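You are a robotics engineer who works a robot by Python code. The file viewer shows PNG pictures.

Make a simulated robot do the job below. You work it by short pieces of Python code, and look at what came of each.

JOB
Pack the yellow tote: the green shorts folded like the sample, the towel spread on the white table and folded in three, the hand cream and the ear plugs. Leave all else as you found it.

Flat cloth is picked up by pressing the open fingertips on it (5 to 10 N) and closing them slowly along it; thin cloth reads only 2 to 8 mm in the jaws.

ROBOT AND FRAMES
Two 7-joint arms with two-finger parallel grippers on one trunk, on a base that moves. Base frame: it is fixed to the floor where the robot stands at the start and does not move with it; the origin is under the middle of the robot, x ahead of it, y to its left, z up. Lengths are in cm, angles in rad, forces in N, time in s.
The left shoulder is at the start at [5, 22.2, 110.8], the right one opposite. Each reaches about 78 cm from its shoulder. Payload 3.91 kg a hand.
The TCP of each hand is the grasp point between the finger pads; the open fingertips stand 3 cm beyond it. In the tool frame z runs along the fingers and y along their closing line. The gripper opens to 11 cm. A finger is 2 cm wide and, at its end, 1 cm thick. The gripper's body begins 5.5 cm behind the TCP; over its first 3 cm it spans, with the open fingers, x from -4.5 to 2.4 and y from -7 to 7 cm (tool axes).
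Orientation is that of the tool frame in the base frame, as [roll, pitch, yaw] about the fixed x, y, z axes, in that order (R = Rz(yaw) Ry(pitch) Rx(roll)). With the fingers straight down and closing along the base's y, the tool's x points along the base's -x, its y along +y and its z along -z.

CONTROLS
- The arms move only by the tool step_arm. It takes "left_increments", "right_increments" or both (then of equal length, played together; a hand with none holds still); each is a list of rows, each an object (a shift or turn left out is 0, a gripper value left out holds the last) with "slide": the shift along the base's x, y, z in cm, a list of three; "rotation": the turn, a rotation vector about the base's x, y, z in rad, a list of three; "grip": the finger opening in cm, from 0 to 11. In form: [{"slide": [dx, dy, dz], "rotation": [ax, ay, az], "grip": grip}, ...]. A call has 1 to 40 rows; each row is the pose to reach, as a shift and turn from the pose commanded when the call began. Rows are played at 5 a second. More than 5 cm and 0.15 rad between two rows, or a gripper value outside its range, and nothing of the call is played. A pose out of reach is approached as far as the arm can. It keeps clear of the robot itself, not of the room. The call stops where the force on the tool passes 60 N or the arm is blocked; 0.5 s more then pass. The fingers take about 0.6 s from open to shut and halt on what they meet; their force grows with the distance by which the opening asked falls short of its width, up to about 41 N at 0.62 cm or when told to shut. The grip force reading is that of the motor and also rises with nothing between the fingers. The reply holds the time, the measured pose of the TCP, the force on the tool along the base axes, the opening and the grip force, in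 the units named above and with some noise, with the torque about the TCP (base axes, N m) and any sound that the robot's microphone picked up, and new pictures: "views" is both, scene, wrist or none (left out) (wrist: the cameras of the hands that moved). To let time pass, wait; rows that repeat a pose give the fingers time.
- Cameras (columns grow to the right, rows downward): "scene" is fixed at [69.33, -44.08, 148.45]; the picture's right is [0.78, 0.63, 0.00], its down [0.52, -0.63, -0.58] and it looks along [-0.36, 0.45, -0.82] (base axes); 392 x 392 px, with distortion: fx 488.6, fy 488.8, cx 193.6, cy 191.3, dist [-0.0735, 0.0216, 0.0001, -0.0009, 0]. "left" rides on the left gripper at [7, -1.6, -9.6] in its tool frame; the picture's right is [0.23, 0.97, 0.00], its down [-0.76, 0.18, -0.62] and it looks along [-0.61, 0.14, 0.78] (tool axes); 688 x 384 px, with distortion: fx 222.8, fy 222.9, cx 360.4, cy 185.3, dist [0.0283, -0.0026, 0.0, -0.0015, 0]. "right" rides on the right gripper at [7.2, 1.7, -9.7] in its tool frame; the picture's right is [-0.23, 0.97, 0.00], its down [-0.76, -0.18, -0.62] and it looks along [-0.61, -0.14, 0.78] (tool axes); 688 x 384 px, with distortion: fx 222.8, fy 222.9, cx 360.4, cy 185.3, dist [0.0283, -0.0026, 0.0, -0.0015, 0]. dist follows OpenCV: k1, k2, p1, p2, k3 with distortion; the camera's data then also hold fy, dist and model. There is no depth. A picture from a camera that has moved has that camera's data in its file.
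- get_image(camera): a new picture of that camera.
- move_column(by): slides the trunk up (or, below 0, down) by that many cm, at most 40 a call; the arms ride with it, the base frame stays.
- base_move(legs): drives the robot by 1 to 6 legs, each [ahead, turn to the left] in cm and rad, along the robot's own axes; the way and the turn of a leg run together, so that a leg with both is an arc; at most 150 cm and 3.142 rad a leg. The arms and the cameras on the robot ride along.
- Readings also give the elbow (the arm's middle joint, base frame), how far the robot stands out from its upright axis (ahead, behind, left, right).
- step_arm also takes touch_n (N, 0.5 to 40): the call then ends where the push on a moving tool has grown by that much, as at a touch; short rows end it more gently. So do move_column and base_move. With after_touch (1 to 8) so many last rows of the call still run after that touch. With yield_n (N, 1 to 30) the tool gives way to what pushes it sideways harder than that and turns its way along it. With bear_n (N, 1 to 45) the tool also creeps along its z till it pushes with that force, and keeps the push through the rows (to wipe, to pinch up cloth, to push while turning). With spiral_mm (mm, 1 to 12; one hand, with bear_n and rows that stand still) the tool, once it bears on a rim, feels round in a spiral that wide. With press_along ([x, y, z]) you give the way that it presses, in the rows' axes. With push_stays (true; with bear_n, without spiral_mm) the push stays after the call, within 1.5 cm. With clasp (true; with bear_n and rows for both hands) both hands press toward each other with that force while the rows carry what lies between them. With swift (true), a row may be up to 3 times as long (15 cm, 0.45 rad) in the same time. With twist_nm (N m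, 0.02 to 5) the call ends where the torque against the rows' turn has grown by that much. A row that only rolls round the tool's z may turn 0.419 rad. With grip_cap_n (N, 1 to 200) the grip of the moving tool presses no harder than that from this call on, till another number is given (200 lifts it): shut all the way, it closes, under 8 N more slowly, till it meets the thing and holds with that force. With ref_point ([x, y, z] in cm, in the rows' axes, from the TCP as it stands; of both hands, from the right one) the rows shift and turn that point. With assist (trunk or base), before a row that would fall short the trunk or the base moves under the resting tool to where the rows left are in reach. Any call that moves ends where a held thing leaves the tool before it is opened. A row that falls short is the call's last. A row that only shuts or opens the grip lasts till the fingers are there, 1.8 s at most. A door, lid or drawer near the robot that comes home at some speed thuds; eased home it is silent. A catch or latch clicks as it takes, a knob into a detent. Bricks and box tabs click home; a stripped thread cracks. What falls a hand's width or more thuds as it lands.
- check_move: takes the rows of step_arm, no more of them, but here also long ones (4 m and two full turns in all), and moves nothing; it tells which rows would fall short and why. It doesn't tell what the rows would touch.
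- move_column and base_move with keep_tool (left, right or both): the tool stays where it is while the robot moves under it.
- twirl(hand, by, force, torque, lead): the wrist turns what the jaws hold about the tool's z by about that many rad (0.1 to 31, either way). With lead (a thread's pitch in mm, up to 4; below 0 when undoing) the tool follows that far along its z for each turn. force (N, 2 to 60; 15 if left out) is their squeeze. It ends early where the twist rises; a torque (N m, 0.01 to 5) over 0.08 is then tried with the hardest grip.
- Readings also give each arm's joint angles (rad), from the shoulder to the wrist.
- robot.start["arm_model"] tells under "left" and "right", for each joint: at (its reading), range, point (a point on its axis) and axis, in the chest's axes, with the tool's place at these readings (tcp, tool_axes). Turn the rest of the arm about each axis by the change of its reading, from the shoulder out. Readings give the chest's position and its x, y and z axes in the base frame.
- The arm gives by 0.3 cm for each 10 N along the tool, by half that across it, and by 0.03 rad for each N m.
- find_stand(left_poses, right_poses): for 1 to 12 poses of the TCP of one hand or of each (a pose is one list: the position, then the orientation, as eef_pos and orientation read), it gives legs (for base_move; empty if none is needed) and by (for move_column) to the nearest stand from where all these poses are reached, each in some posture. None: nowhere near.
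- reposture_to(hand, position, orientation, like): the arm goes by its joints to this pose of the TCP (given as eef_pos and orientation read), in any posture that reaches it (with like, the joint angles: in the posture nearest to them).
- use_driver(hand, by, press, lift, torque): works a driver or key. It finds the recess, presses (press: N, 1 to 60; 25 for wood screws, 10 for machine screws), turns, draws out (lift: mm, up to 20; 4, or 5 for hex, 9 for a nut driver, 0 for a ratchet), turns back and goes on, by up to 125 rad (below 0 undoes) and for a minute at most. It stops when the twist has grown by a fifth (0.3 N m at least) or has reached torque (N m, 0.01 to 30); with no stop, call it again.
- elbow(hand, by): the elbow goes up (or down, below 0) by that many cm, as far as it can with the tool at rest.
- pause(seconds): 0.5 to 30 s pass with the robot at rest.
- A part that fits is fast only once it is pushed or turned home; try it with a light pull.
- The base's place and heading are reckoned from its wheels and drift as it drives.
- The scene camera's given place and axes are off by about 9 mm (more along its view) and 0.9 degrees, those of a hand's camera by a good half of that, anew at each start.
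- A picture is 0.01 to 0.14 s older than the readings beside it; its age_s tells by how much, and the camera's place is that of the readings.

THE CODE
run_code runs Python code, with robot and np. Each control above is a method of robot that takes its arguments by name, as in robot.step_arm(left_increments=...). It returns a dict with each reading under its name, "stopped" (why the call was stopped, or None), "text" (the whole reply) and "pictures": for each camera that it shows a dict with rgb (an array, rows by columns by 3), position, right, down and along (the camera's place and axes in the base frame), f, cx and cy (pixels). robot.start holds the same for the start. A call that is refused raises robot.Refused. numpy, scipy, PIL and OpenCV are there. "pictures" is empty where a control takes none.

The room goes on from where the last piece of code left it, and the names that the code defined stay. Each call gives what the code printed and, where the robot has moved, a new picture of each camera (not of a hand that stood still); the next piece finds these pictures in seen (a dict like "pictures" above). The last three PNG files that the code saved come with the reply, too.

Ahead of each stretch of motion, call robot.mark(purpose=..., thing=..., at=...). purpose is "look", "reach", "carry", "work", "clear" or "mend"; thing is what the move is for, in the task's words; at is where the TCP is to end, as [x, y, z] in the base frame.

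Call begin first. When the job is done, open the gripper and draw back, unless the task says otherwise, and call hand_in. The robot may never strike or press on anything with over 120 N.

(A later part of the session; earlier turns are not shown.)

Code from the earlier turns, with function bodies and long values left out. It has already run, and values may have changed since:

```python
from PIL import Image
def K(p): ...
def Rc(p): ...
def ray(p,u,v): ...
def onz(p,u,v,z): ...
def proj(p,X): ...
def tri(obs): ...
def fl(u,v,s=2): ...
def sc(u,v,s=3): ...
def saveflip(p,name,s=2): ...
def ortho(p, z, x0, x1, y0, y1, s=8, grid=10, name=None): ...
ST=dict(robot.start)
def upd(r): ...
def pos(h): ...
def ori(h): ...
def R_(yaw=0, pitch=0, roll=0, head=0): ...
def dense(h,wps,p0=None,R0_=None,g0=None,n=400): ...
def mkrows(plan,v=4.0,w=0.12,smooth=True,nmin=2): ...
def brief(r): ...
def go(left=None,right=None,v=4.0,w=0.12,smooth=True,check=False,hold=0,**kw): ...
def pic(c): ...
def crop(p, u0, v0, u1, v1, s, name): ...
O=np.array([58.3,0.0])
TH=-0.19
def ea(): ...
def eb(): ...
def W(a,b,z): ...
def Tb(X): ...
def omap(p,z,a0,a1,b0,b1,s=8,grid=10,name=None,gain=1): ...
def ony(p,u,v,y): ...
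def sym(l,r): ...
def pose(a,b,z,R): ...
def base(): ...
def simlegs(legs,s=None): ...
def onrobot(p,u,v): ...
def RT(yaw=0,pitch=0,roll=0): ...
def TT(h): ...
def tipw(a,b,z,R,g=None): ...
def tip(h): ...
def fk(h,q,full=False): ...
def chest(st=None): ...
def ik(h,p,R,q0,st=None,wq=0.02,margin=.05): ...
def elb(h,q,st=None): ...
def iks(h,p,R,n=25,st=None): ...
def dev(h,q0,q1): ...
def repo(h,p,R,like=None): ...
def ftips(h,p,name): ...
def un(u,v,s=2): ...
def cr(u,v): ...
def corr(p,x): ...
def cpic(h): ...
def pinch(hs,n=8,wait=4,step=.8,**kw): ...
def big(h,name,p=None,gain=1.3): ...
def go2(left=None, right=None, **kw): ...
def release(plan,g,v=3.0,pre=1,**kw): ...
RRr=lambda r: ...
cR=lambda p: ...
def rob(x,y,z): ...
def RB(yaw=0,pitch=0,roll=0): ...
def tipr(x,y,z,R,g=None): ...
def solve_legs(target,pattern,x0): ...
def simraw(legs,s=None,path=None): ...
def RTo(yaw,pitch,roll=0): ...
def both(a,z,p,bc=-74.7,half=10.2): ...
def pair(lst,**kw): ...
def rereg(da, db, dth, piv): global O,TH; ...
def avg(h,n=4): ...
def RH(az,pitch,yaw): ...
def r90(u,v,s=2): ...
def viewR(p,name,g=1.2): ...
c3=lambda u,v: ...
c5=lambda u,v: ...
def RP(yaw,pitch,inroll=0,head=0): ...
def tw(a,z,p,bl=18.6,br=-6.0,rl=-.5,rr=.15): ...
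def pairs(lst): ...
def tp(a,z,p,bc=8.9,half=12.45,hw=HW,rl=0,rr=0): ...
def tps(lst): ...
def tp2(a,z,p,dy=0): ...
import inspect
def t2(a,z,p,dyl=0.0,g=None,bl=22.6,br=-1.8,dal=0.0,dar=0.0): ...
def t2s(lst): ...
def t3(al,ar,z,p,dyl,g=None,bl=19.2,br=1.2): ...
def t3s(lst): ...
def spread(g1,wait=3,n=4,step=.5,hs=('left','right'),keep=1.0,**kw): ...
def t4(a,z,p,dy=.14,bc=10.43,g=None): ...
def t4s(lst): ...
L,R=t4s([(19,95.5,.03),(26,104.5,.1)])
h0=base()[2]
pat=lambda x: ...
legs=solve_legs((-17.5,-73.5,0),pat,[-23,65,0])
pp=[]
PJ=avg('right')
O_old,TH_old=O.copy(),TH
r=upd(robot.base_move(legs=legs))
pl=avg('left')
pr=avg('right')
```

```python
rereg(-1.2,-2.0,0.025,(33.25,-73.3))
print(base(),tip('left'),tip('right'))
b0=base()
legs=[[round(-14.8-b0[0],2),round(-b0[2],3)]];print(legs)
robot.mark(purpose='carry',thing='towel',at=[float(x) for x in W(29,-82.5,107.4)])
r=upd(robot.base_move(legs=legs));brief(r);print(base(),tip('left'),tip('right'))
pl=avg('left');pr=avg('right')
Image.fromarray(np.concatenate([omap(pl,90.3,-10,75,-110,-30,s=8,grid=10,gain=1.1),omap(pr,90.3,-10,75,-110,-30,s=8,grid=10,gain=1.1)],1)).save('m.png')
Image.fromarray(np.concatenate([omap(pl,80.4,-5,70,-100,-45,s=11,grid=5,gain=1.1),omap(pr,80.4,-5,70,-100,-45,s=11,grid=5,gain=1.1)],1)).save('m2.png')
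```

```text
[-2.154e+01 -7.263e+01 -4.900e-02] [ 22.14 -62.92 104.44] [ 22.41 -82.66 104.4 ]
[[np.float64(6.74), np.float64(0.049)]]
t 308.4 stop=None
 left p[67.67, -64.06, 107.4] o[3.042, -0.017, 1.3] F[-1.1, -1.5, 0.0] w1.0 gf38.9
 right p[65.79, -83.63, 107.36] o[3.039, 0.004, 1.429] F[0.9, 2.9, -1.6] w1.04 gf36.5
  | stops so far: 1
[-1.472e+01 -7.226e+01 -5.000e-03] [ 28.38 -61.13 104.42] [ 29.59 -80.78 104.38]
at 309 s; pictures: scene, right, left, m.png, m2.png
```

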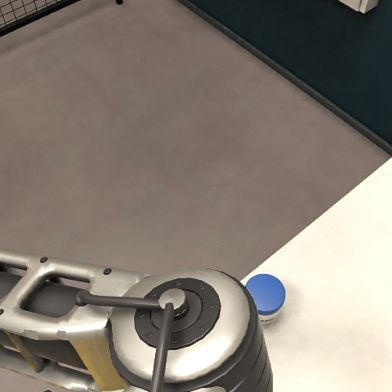

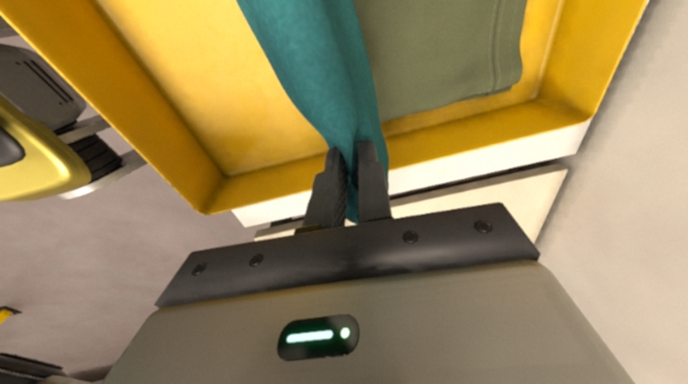

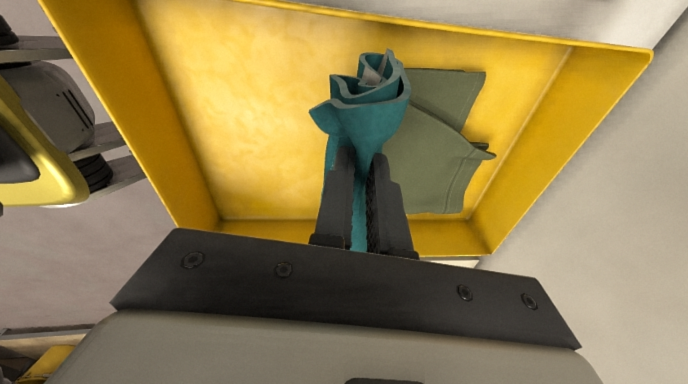

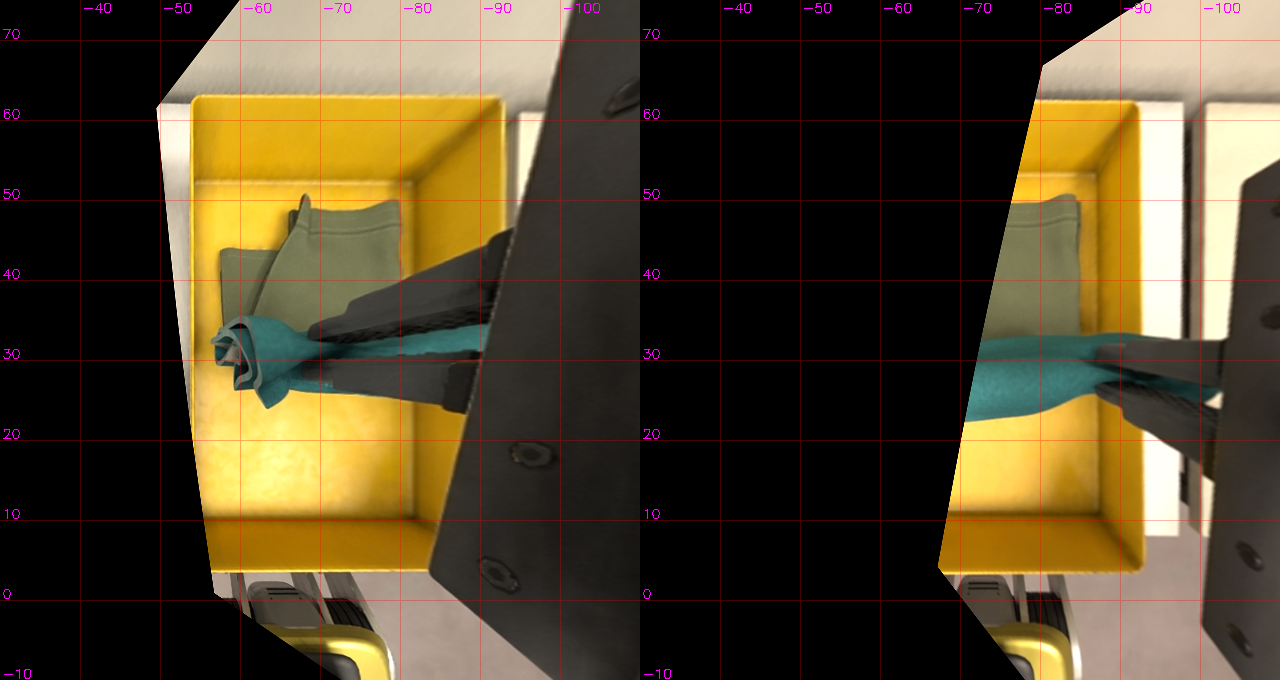

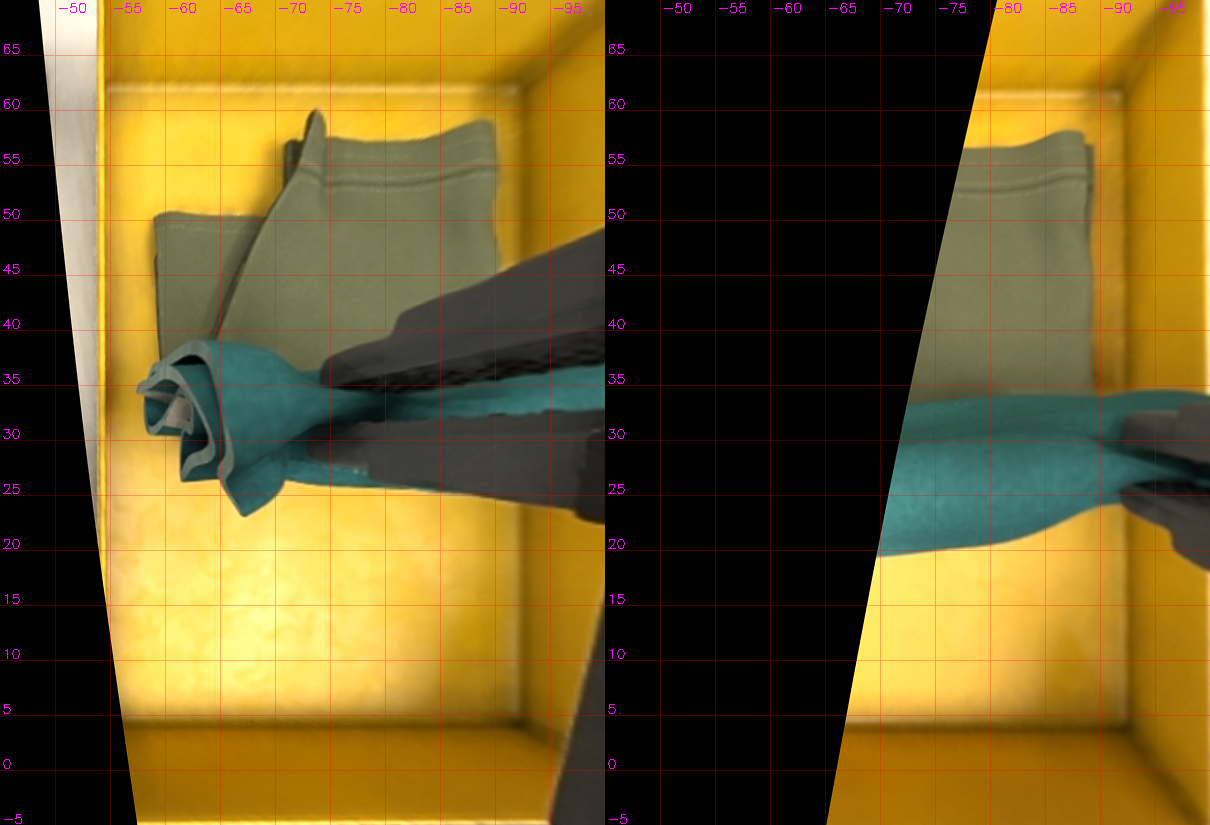

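```python
bc=-73.0
L,R=t4s([(28.8,99,.1,.14,-72.6),(28.3,90.8,.1,.14,bc),(22.8,87.2,.12,.14,bc),(17.2,84.8,.1,.14,bc)])
L2,R2=t4s([(17.4,83.6,.05,.14,bc),(19,81.9,0,.14,bc)])
r=go2(L+L2,R+R2,v=2.5,check=True)
if 'every row' in r['text']:
    robot.mark(purpose='carry',thing='towel',at=[float(x) for x in R2[-1][0]])
    r=go2(L,R,v=2.4)
    pl=avg('left');pr=avg('right')
    big('left','l.png',pl,1.1);big('right','r.png',pr,1.1)
    Image.fromarray(np.concatenate([omap(pl,81.2,0,45,-100,-45,s=11,grid=5,gain=1.1),omap(pr,81.2,0,45,-100,-45,s=11,grid=5,gain=1.1)],1)).save('m2.png')
```

```text
14 rows; every row is in reach
t 313.5 stop=None
 left p[56.11, -64.3, 87.76] o[3.042, -0.016, 1.272] F[-0.4, -2.1, -0.6] w1.0 gf39.0
 right p[53.4, -83.8, 87.77] o[3.037, -0.002, 1.412] F[1.2, 1.6, -0.9] w1.04 gf36.7
  | left joints allow a turn about the tool's z of: [6.109, 0.0]
  | right joints allow a turn about the tool's z of: [2.967, -2.967]
  | stops so far: 1
tips [ 17.   -63.19  84.78] [ 17.38 -82.87  84.79]
at 314 s; pictures: scene, right, left, l.png, r.png, m2.png
```

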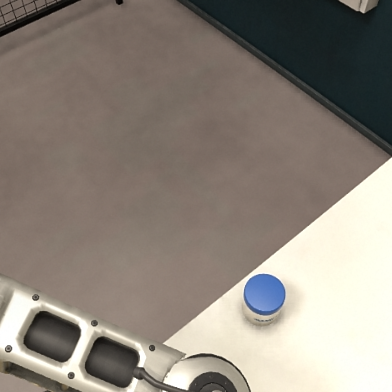

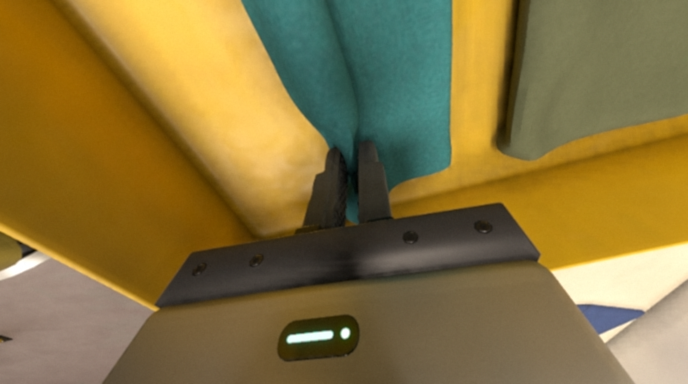

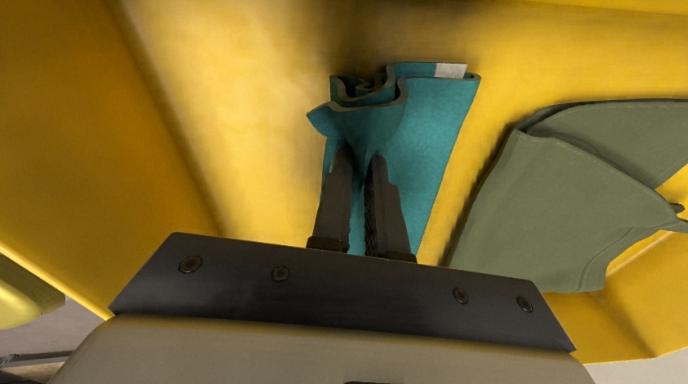

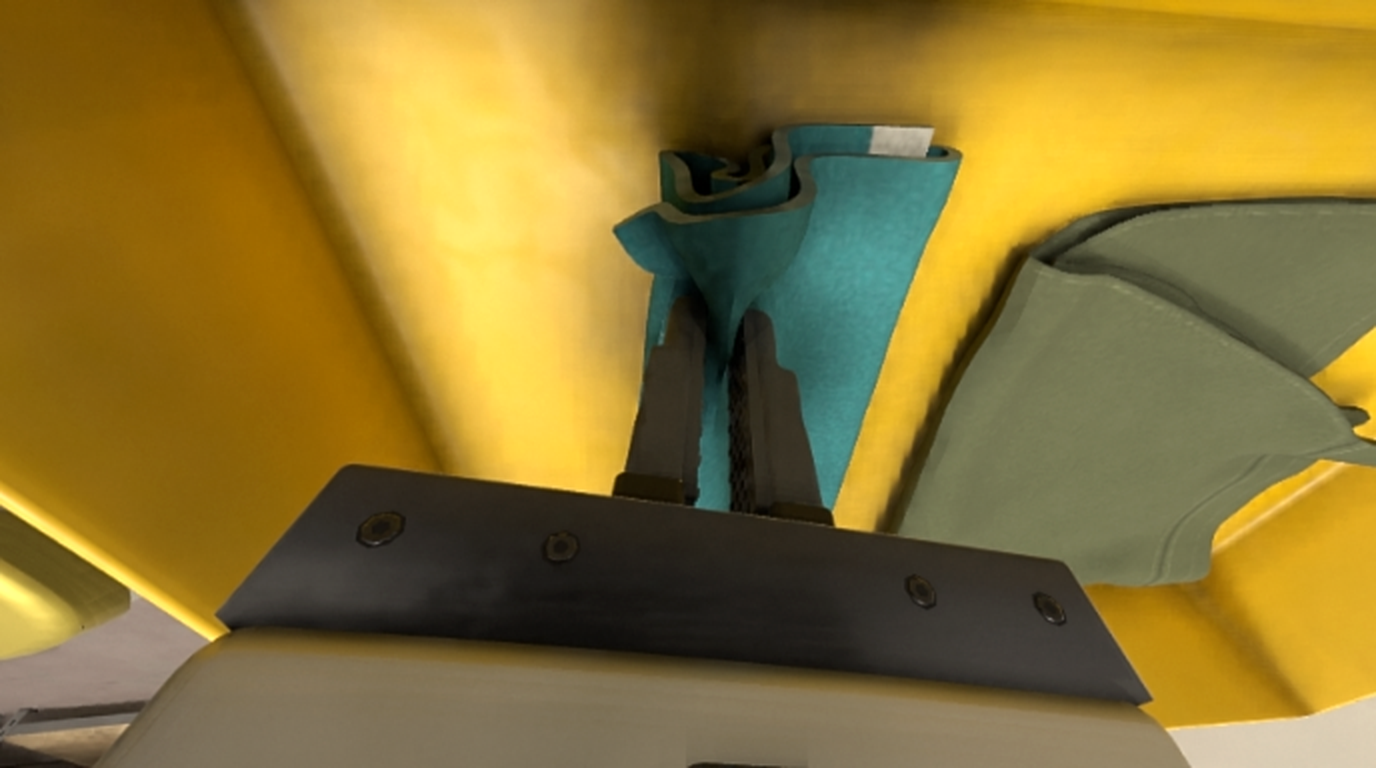

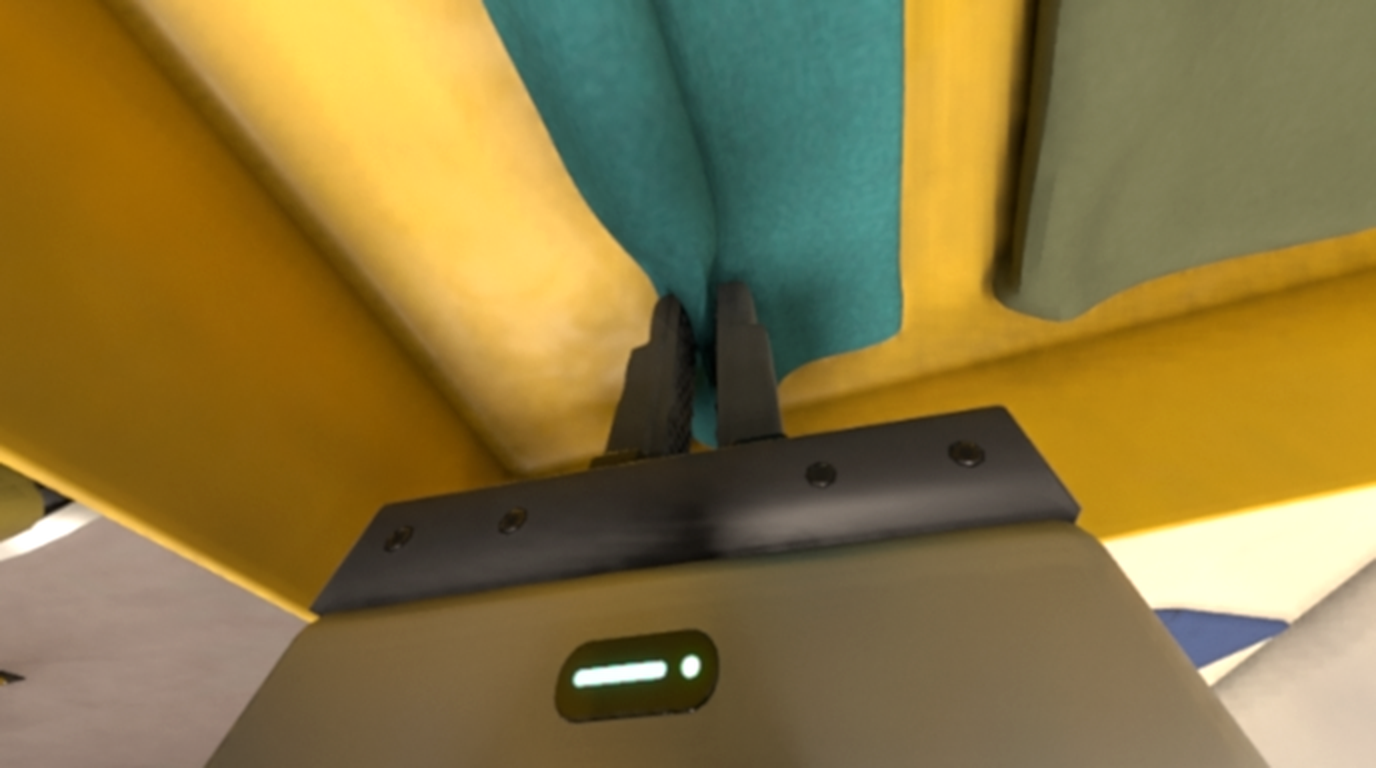

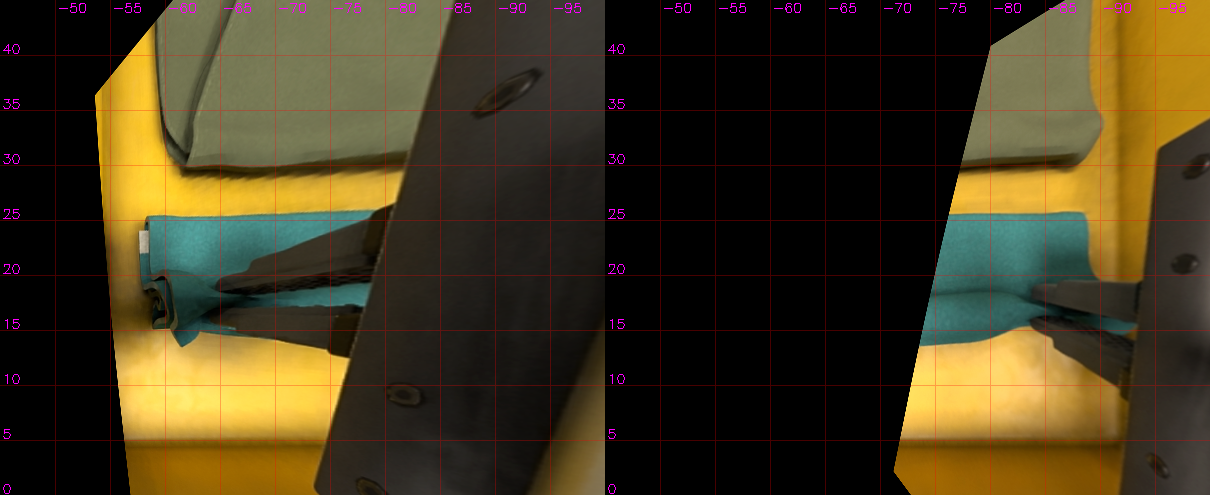

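```python
L2,R2=t4s([(17.4,83.6,.05,.14,bc),(18.7,81.85,0,.14,bc)])
robot.mark(purpose='carry',thing='towel',at=[float(x) for x in R2[-1][0]])
r=go2(L2,R2,v=1.0,touch_n=9)
pl=avg('left');pr=avg('right')
big('left','l.png',pl,1.3);big('right','r.png',pr,1.3)
Image.fromarray(np.concatenate([omap(pl,81.4,0,45,-100,-45,s=11,grid=5,gain=1.3),omap(pr,81.4,0,45,-100,-45,s=11,grid=5,gain=1.3)],1)).save('m2.png')
```

```text
t 315.6 stop=stopped in row 5 (left hand): the force on the tool changed by as much as was asked; the commanded pose now lies on the row's line, as far along as the tool got
 left p[57.47, -64.47, 85.72] o[3.117, -0.002, 1.272] F[0.3, -1.5, 4.6] w1.0 gf39.2
 right p[54.76, -83.97, 85.29] o[3.124, -0.002, 1.41] F[1.6, 0.7, -0.4] w1.04 gf36.7
  | left joints allow a turn about the tool's z of: [5.934, -0.175]
  | right joints allow a turn about the tool's z of: [3.142, -2.967]
  | stops so far: 1
  | stopped in row 5 (left hand): the force on the tool changed by as much as was asked; the commanded pose now lies on the row's line, as far along as the tool got
tips [ 18.14 -63.15  82.72] [ 18.49 -82.83  82.29]
at 316 s; pictures: scene, right, left, l.png, r.png, m2.png
```

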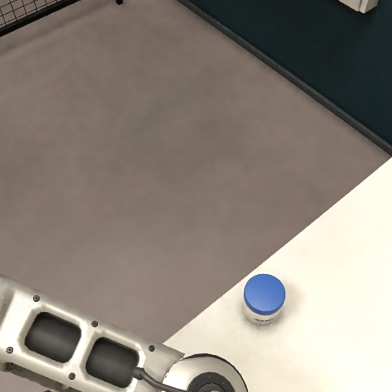

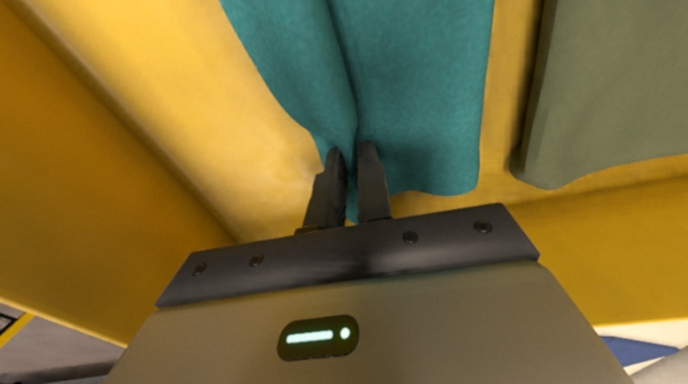

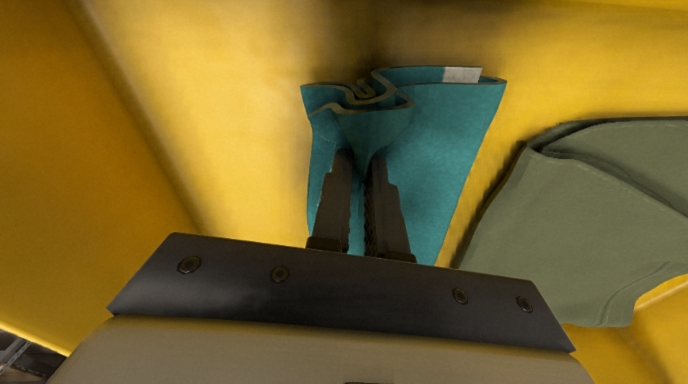

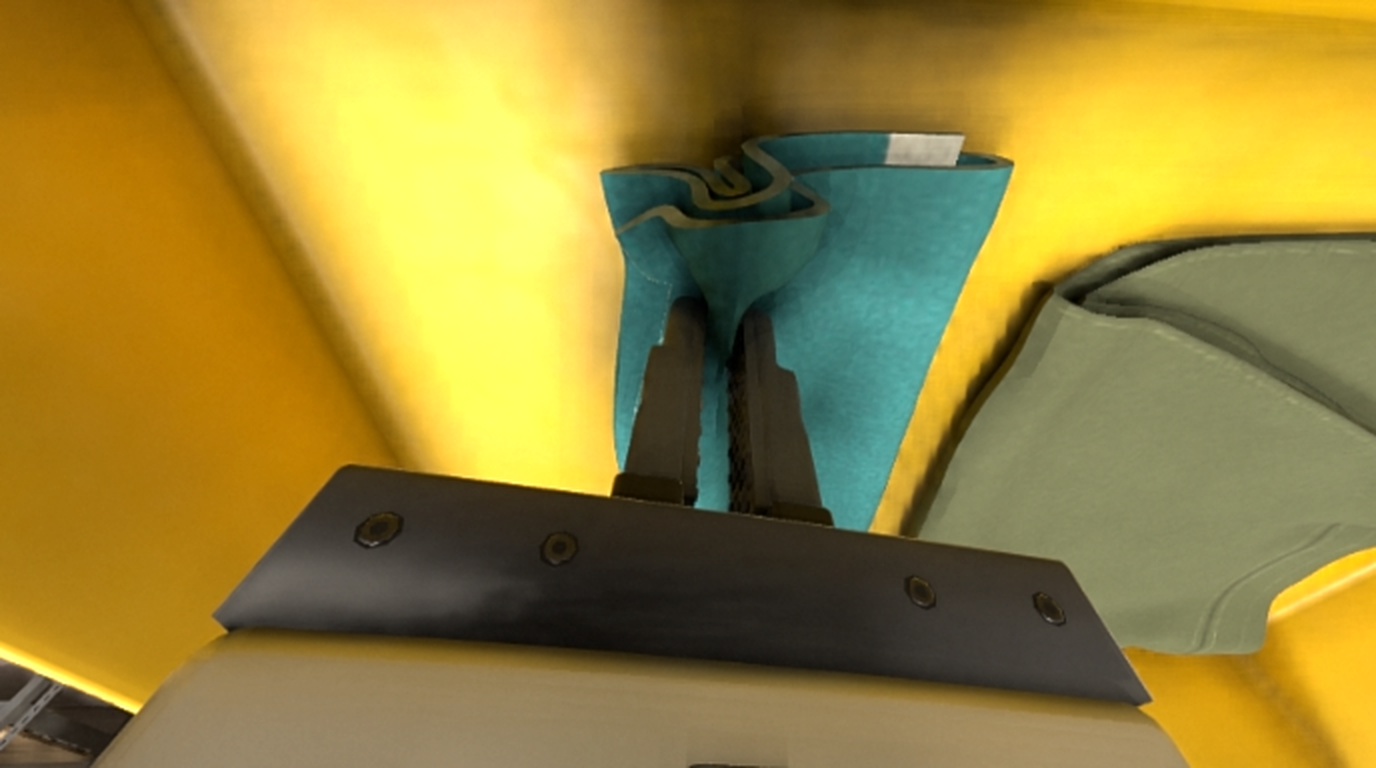

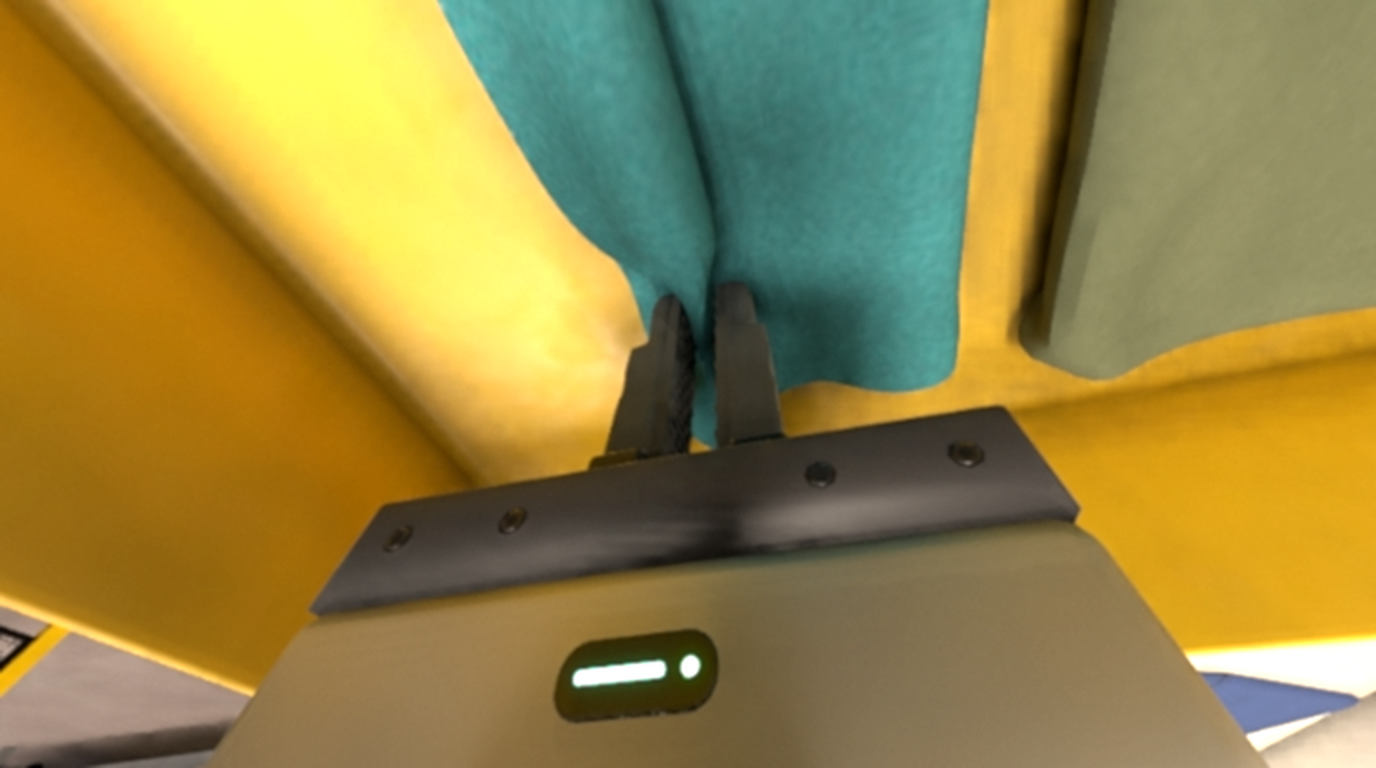

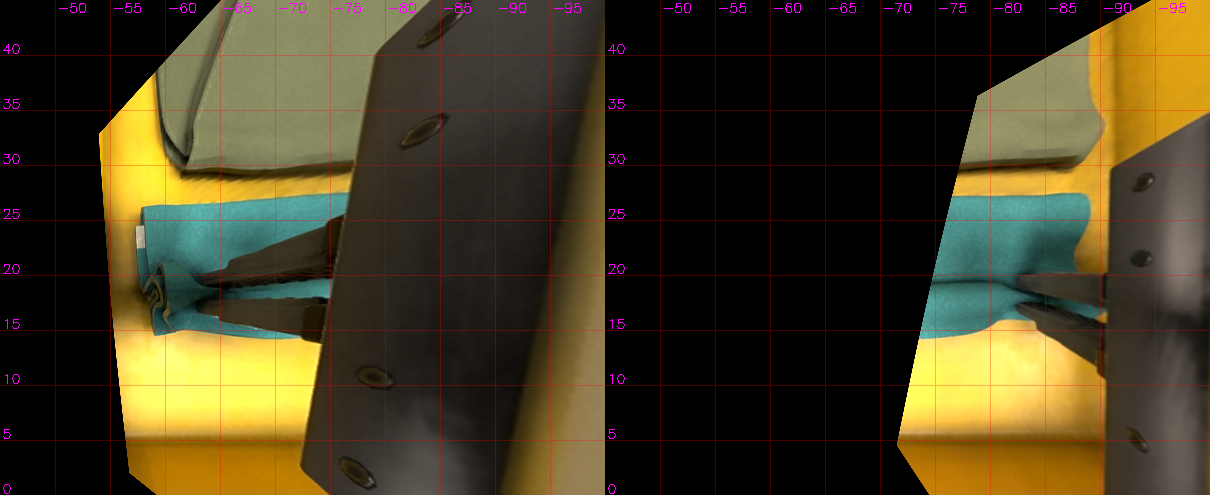

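```python
print(ST['text'])
F=np.array(ST['left_ft_force']);T=np.array(ST['left_torque'])
E=np.array([np.r_[ea(),0],np.r_[eb(),0],[0,0,1]])
print(E@F,E@T, E@np.array(ST['right_ft_force']),E@np.array(ST['right_torque']))
print(Tb(pl['position']))
```

```text
t: 315.6
left_eef_pos: [57.47, -64.47, 85.72]
left_orientation: [3.117, -0.002, 1.272]
left_ft_force: [0.3, -1.5, 4.6]
left_torque: [-0.12, -0.16, -0.08]
left_gripper_width: 1.0
left_grasp_force: 39.2
left_joint angles: [1.124, 0.611, -1.326, 2.173, -1.911, 1.751, 2.913]
left_elbow: [57.3, -35.9, 100.1]
right_eef_pos: [54.76, -83.97, 85.29]
right_orientation: [3.124, -0.002, 1.41]
right_ft_force: [1.6, 0.7, -0.4]
right_torque: [0.14, 0.05, -0.27]
right_gripper_width: 1.04
right_grasp_force: 36.7
right_joint angles: [1.464, 0.651, -1.695, 2.162, -1.765, 1.459, -0.04]
right_elbow: [46.7, -111.6, 107.8]
left joints allow a turn about the tool's z of: [5.934, -0.175]
right joints allow a turn about the tool's z of: [3.142, -2.967]
trunk travel left (down, up): [-34.9, 13.4]
robot x, y, heading: [23.7, -68.35, -0.162]
stands out: [39.0, 29.0, 44.0, 45.0]
chest position: [23.48, -68.69, 110.65]
chest axes: [[0.9875, -0.1575, 0.0], [0.1575, 0.9875, -0.0001], [0.0, 0.0001, 1.0]]
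stops so far: 1
stopped in row 5 (left hand): the force on the tool changed by as much as was asked; the commanded pose now lies on the row's line, as far along as the tool got
[ 0.53084396 -1.43464445  4.6       ] [-0.09350717 -0.17679482 -0.08      ] [ 1.4708722   0.94155986 -0.4       ] [ 0.13046032  0.07127485 -0.27      ]
[ 17.21 -55.28  94.91]
at 316 s; pictures: none, as the robot has not moved
```

```python
robot.mark(purpose='work',thing='towel',at=[float(x) for x in W(18.5,-82.8,84.5)])
r=spread(7.0,wait=2,n=5,step=.5,keep=0.0)
print(r['left_torque'],r['right_torque'])
pl=avg('left');pr=avg('right')
big('left','l.png',pl,1.3);big('right','r.png',pr,1.3)
Image.fromarray(np.concatenate([omap(pl,81.4,0,45,-100,-45,s=11,grid=5,gain=1.3),omap(pr,81.4,0,45,-100,-45,s=11,grid=5,gain=1.3)],1)).save('m2.png')
```

```text
t 323.8 stop=None
 left p[57.4, -64.4, 84.96] o[3.119, 0.0, 1.276] F[-0.7, 0.5, 3.6] w6.99 gf0.0
 right p[54.79, -84.0, 84.54] o[3.133, 0.0, 1.417] F[-1.2, -0.1, 4.9] w6.96 gf0.1
  | left joints allow a turn about the tool's z of: [5.934, -0.175]
  | right joints allow a turn about the tool's z of: [3.142, -2.967]
  | stops so far: 1
[array([ 18.05, -63.1 ,  81.96]), array([ 18.5 , -82.86,  81.54])]
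[-0.14, -0.26, 0.14] [0.0, -0.09, 0.09]
at 324 s; pictures: scene, right, left, l.png, r.png, m2.png
```

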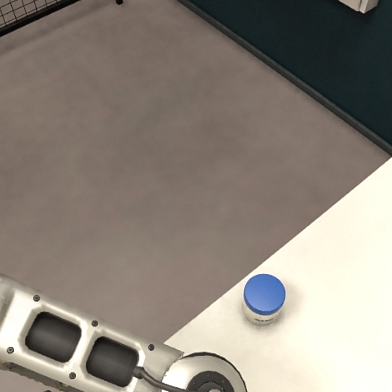

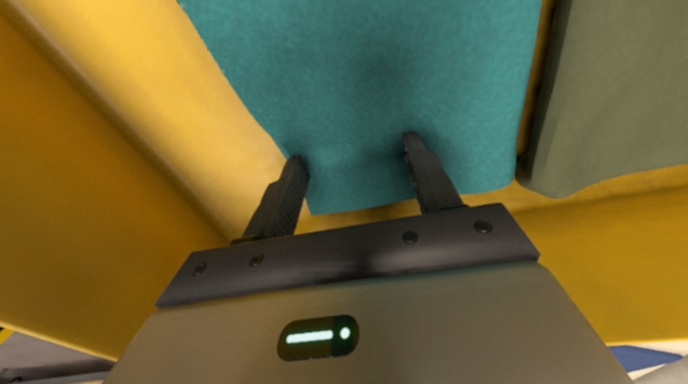

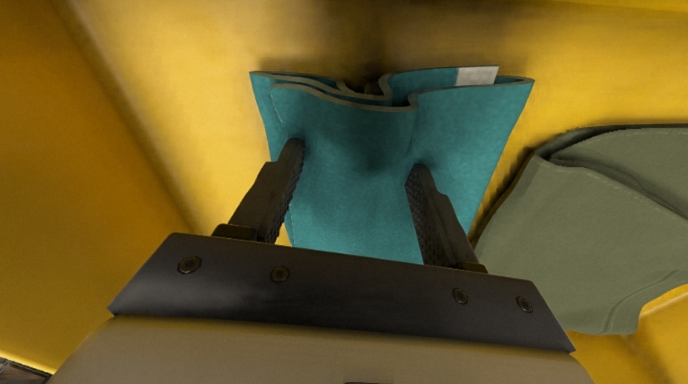

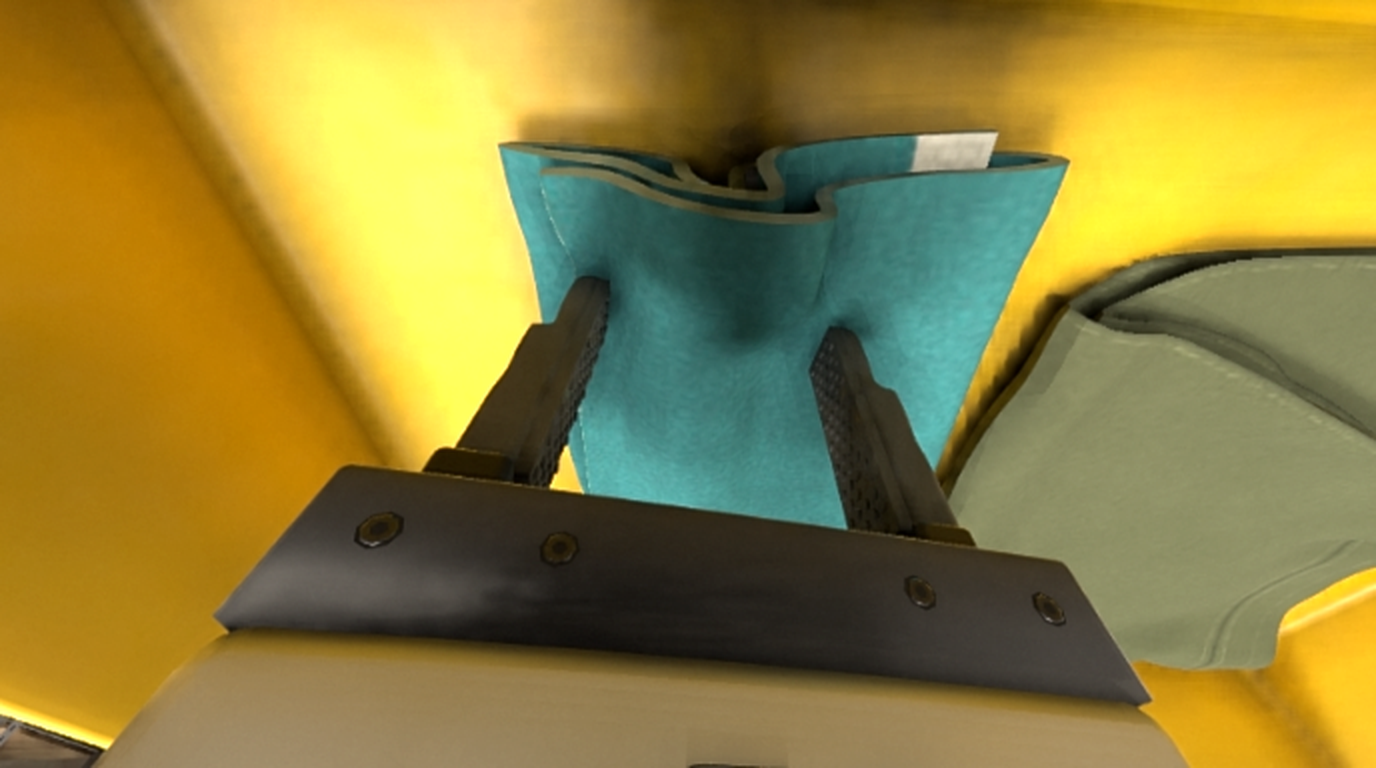

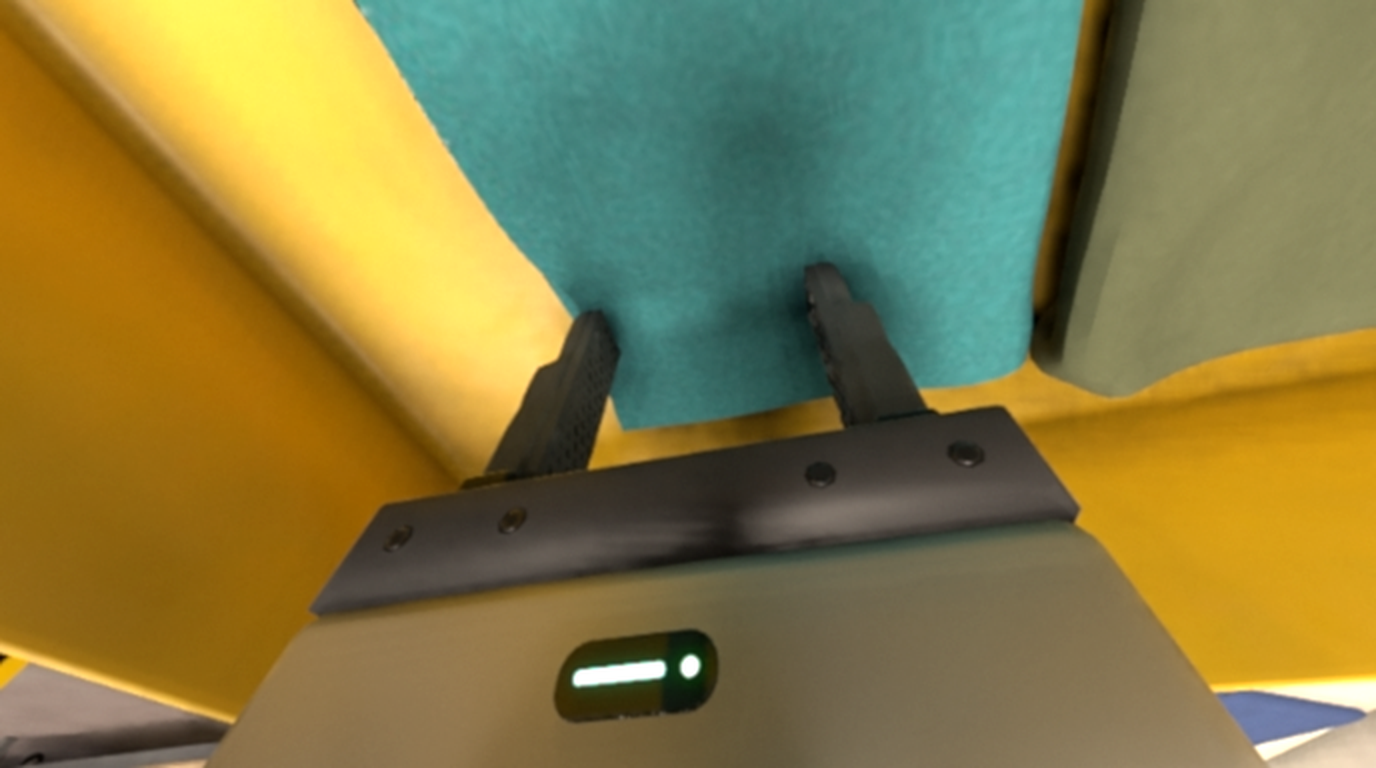

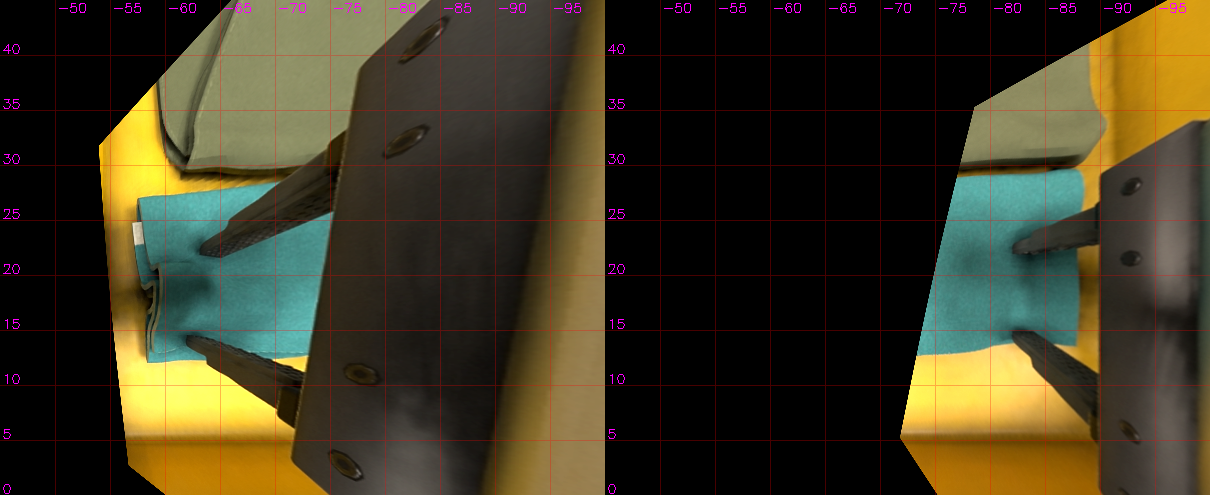

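```python
h='left';g0=ST[h+'_gripper_width'];u=ori(h).apply([0,1,0]);u[2]=0;u/=np.linalg.norm(u)
if u[:2]@ea()<0:u=-u
rv=[float(x) for x in np.r_[eb(),0]*0.025]
rows=[{'slide':[0,0,0],'rotation':rv} for _ in range(2)]+[{'slide':[float(x) for x in u*(g-g0)/2*.8],'rotation':rv,'grip':float(g)} for g in np.linspace(g0,10,7)[1:]]
robot.mark(purpose='work',thing='towel',at=[float(x) for x in W(19.3,-63.2,84.6)])
r=upd(robot.step_arm(left_increments=rows,bear_n=6,press_along=[0,0,-1]));brief(r);print(tip('left'))
pl=avg('left');pr=avg('right')
big('left','l.png',pl,1.3)
Image.fromarray(np.concatenate([omap(pl,81.4,0,45,-100,-45,s=11,grid=5,gain=1.3),omap(pr,81.4,0,45,-100,-45,s=11,grid=5,gain=1.3)],1)).save('m2.png')
```

```text
t 325.8 stop=None
 left p[58.56, -64.76, 84.65] o[-3.14, 0.002, 1.276] F[-4.8, 3.2, 3.7] w9.95 gf0.0
 right p[54.79, -84.0, 84.55] o[3.131, 0.0, 1.415] F[-0.2, 0.8, 4.7] w6.96 gf0.1
  | left joints allow a turn about the tool's z of: [5.934, -0.175]
  | stops so far: 1
[ 19.18 -63.27  81.65]
at 326 s; pictures: scene, left, l.png, m2.png
```

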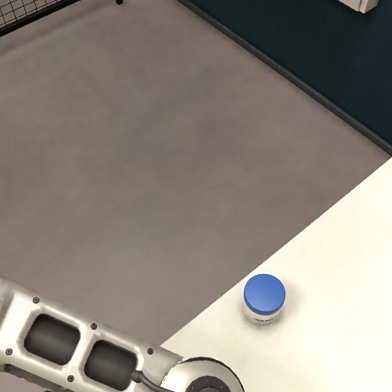

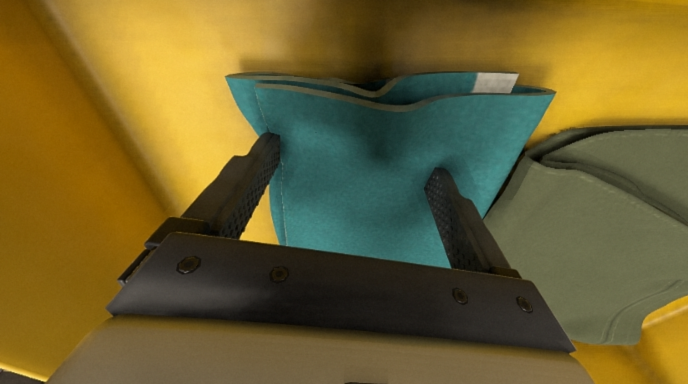

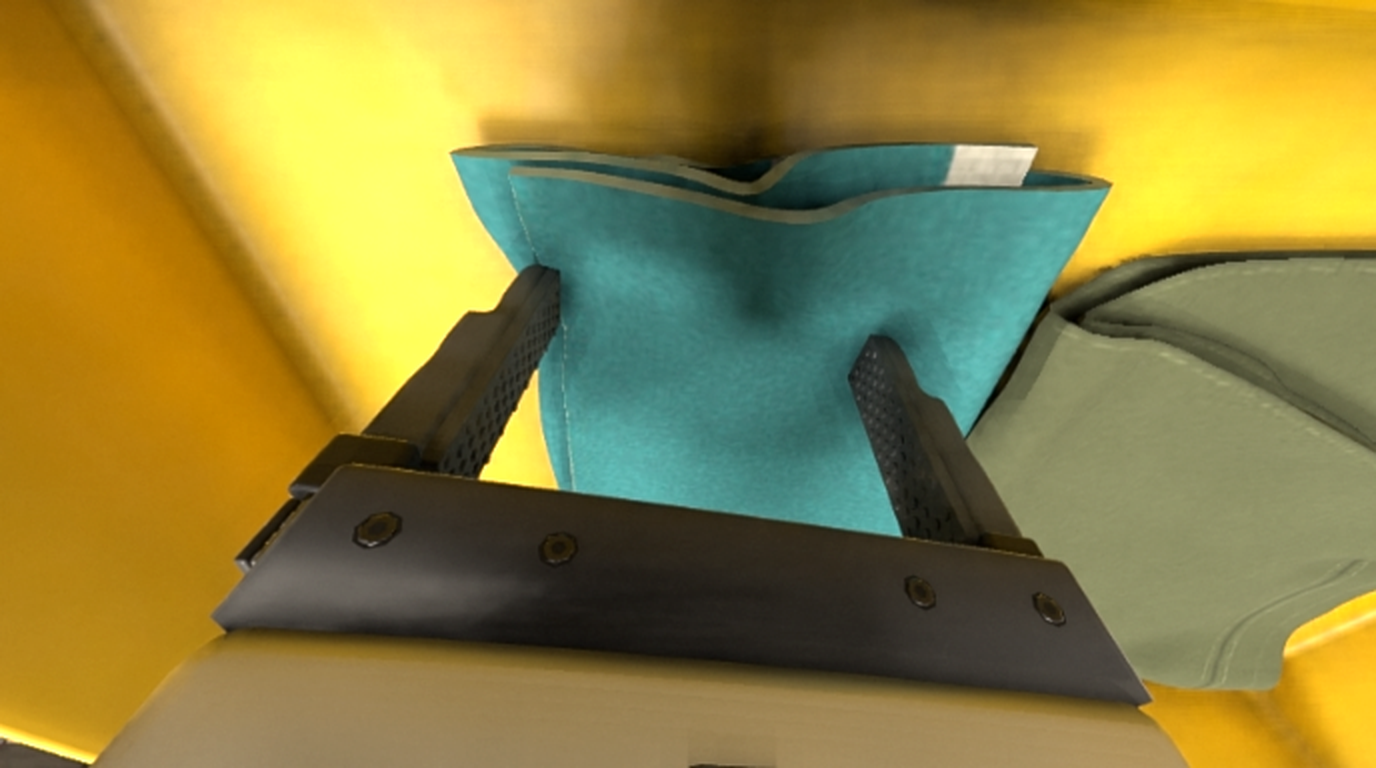

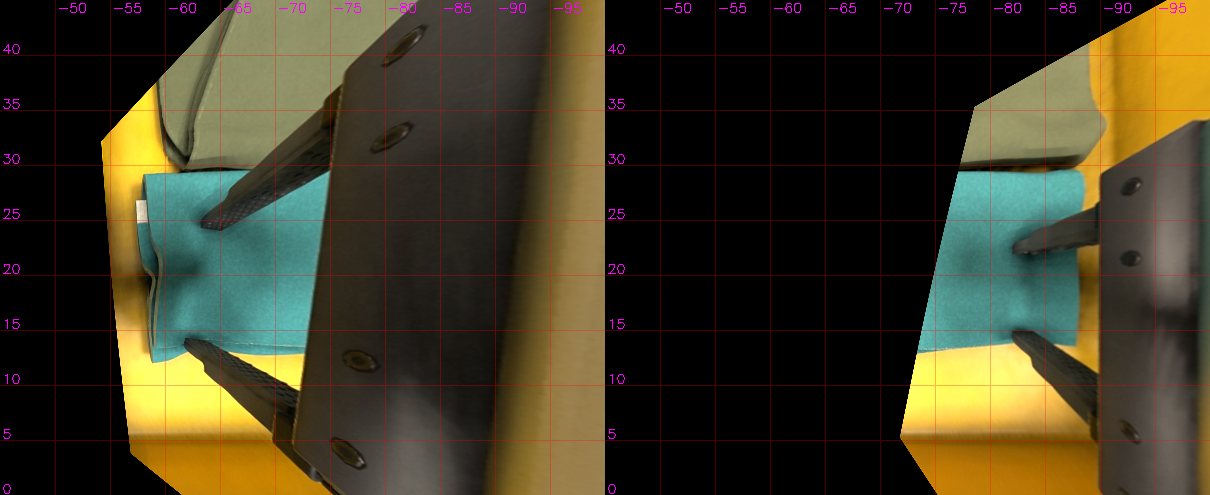

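```python
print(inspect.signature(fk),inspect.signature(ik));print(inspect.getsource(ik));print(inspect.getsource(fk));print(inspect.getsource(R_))
# jar from the right camera at the previous stand
O_new,TH_new=O.copy(),TH
O,TH=O_old.copy(),TH_old
im1=omap(PJ,86.5,-4,16,-27,-7,s=25,grid=5);im2=omap(PJ,80,-4,16,-27,-7,s=25,grid=5)
O,TH=O_new.copy(),TH_new
Image.fromarray(np.concatenate([im1,im2],1)).save('m.png')
Image.fromarray(PJ['rgb'][165:235,235:305]).resize((700,700),Image.LANCZOS).save('j.png')
s=pic('scene');Image.fromarray(s['rgb'][262:337,228:303]).resize((750,750),Image.LANCZOS).save('s.png')
```

```text
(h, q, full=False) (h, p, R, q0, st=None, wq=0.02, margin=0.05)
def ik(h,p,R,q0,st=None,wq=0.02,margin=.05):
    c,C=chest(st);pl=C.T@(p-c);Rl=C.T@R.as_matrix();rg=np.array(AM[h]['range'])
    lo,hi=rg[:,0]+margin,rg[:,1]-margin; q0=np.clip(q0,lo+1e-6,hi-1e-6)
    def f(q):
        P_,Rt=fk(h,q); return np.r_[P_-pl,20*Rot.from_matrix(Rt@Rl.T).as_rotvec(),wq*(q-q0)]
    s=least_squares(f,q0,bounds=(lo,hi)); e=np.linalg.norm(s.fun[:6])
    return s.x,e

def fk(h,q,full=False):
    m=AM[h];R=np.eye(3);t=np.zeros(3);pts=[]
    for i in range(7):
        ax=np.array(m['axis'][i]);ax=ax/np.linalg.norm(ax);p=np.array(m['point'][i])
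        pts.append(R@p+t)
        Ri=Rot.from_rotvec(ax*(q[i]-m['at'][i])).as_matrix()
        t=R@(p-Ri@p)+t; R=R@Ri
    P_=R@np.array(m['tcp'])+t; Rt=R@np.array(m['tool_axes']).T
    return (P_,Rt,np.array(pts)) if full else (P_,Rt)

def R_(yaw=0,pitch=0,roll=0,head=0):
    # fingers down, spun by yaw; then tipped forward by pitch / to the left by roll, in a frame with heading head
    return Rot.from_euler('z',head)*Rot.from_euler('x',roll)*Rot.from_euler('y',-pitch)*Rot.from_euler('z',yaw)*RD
at 326 s; pictures: m.png, j.png, s.png
```

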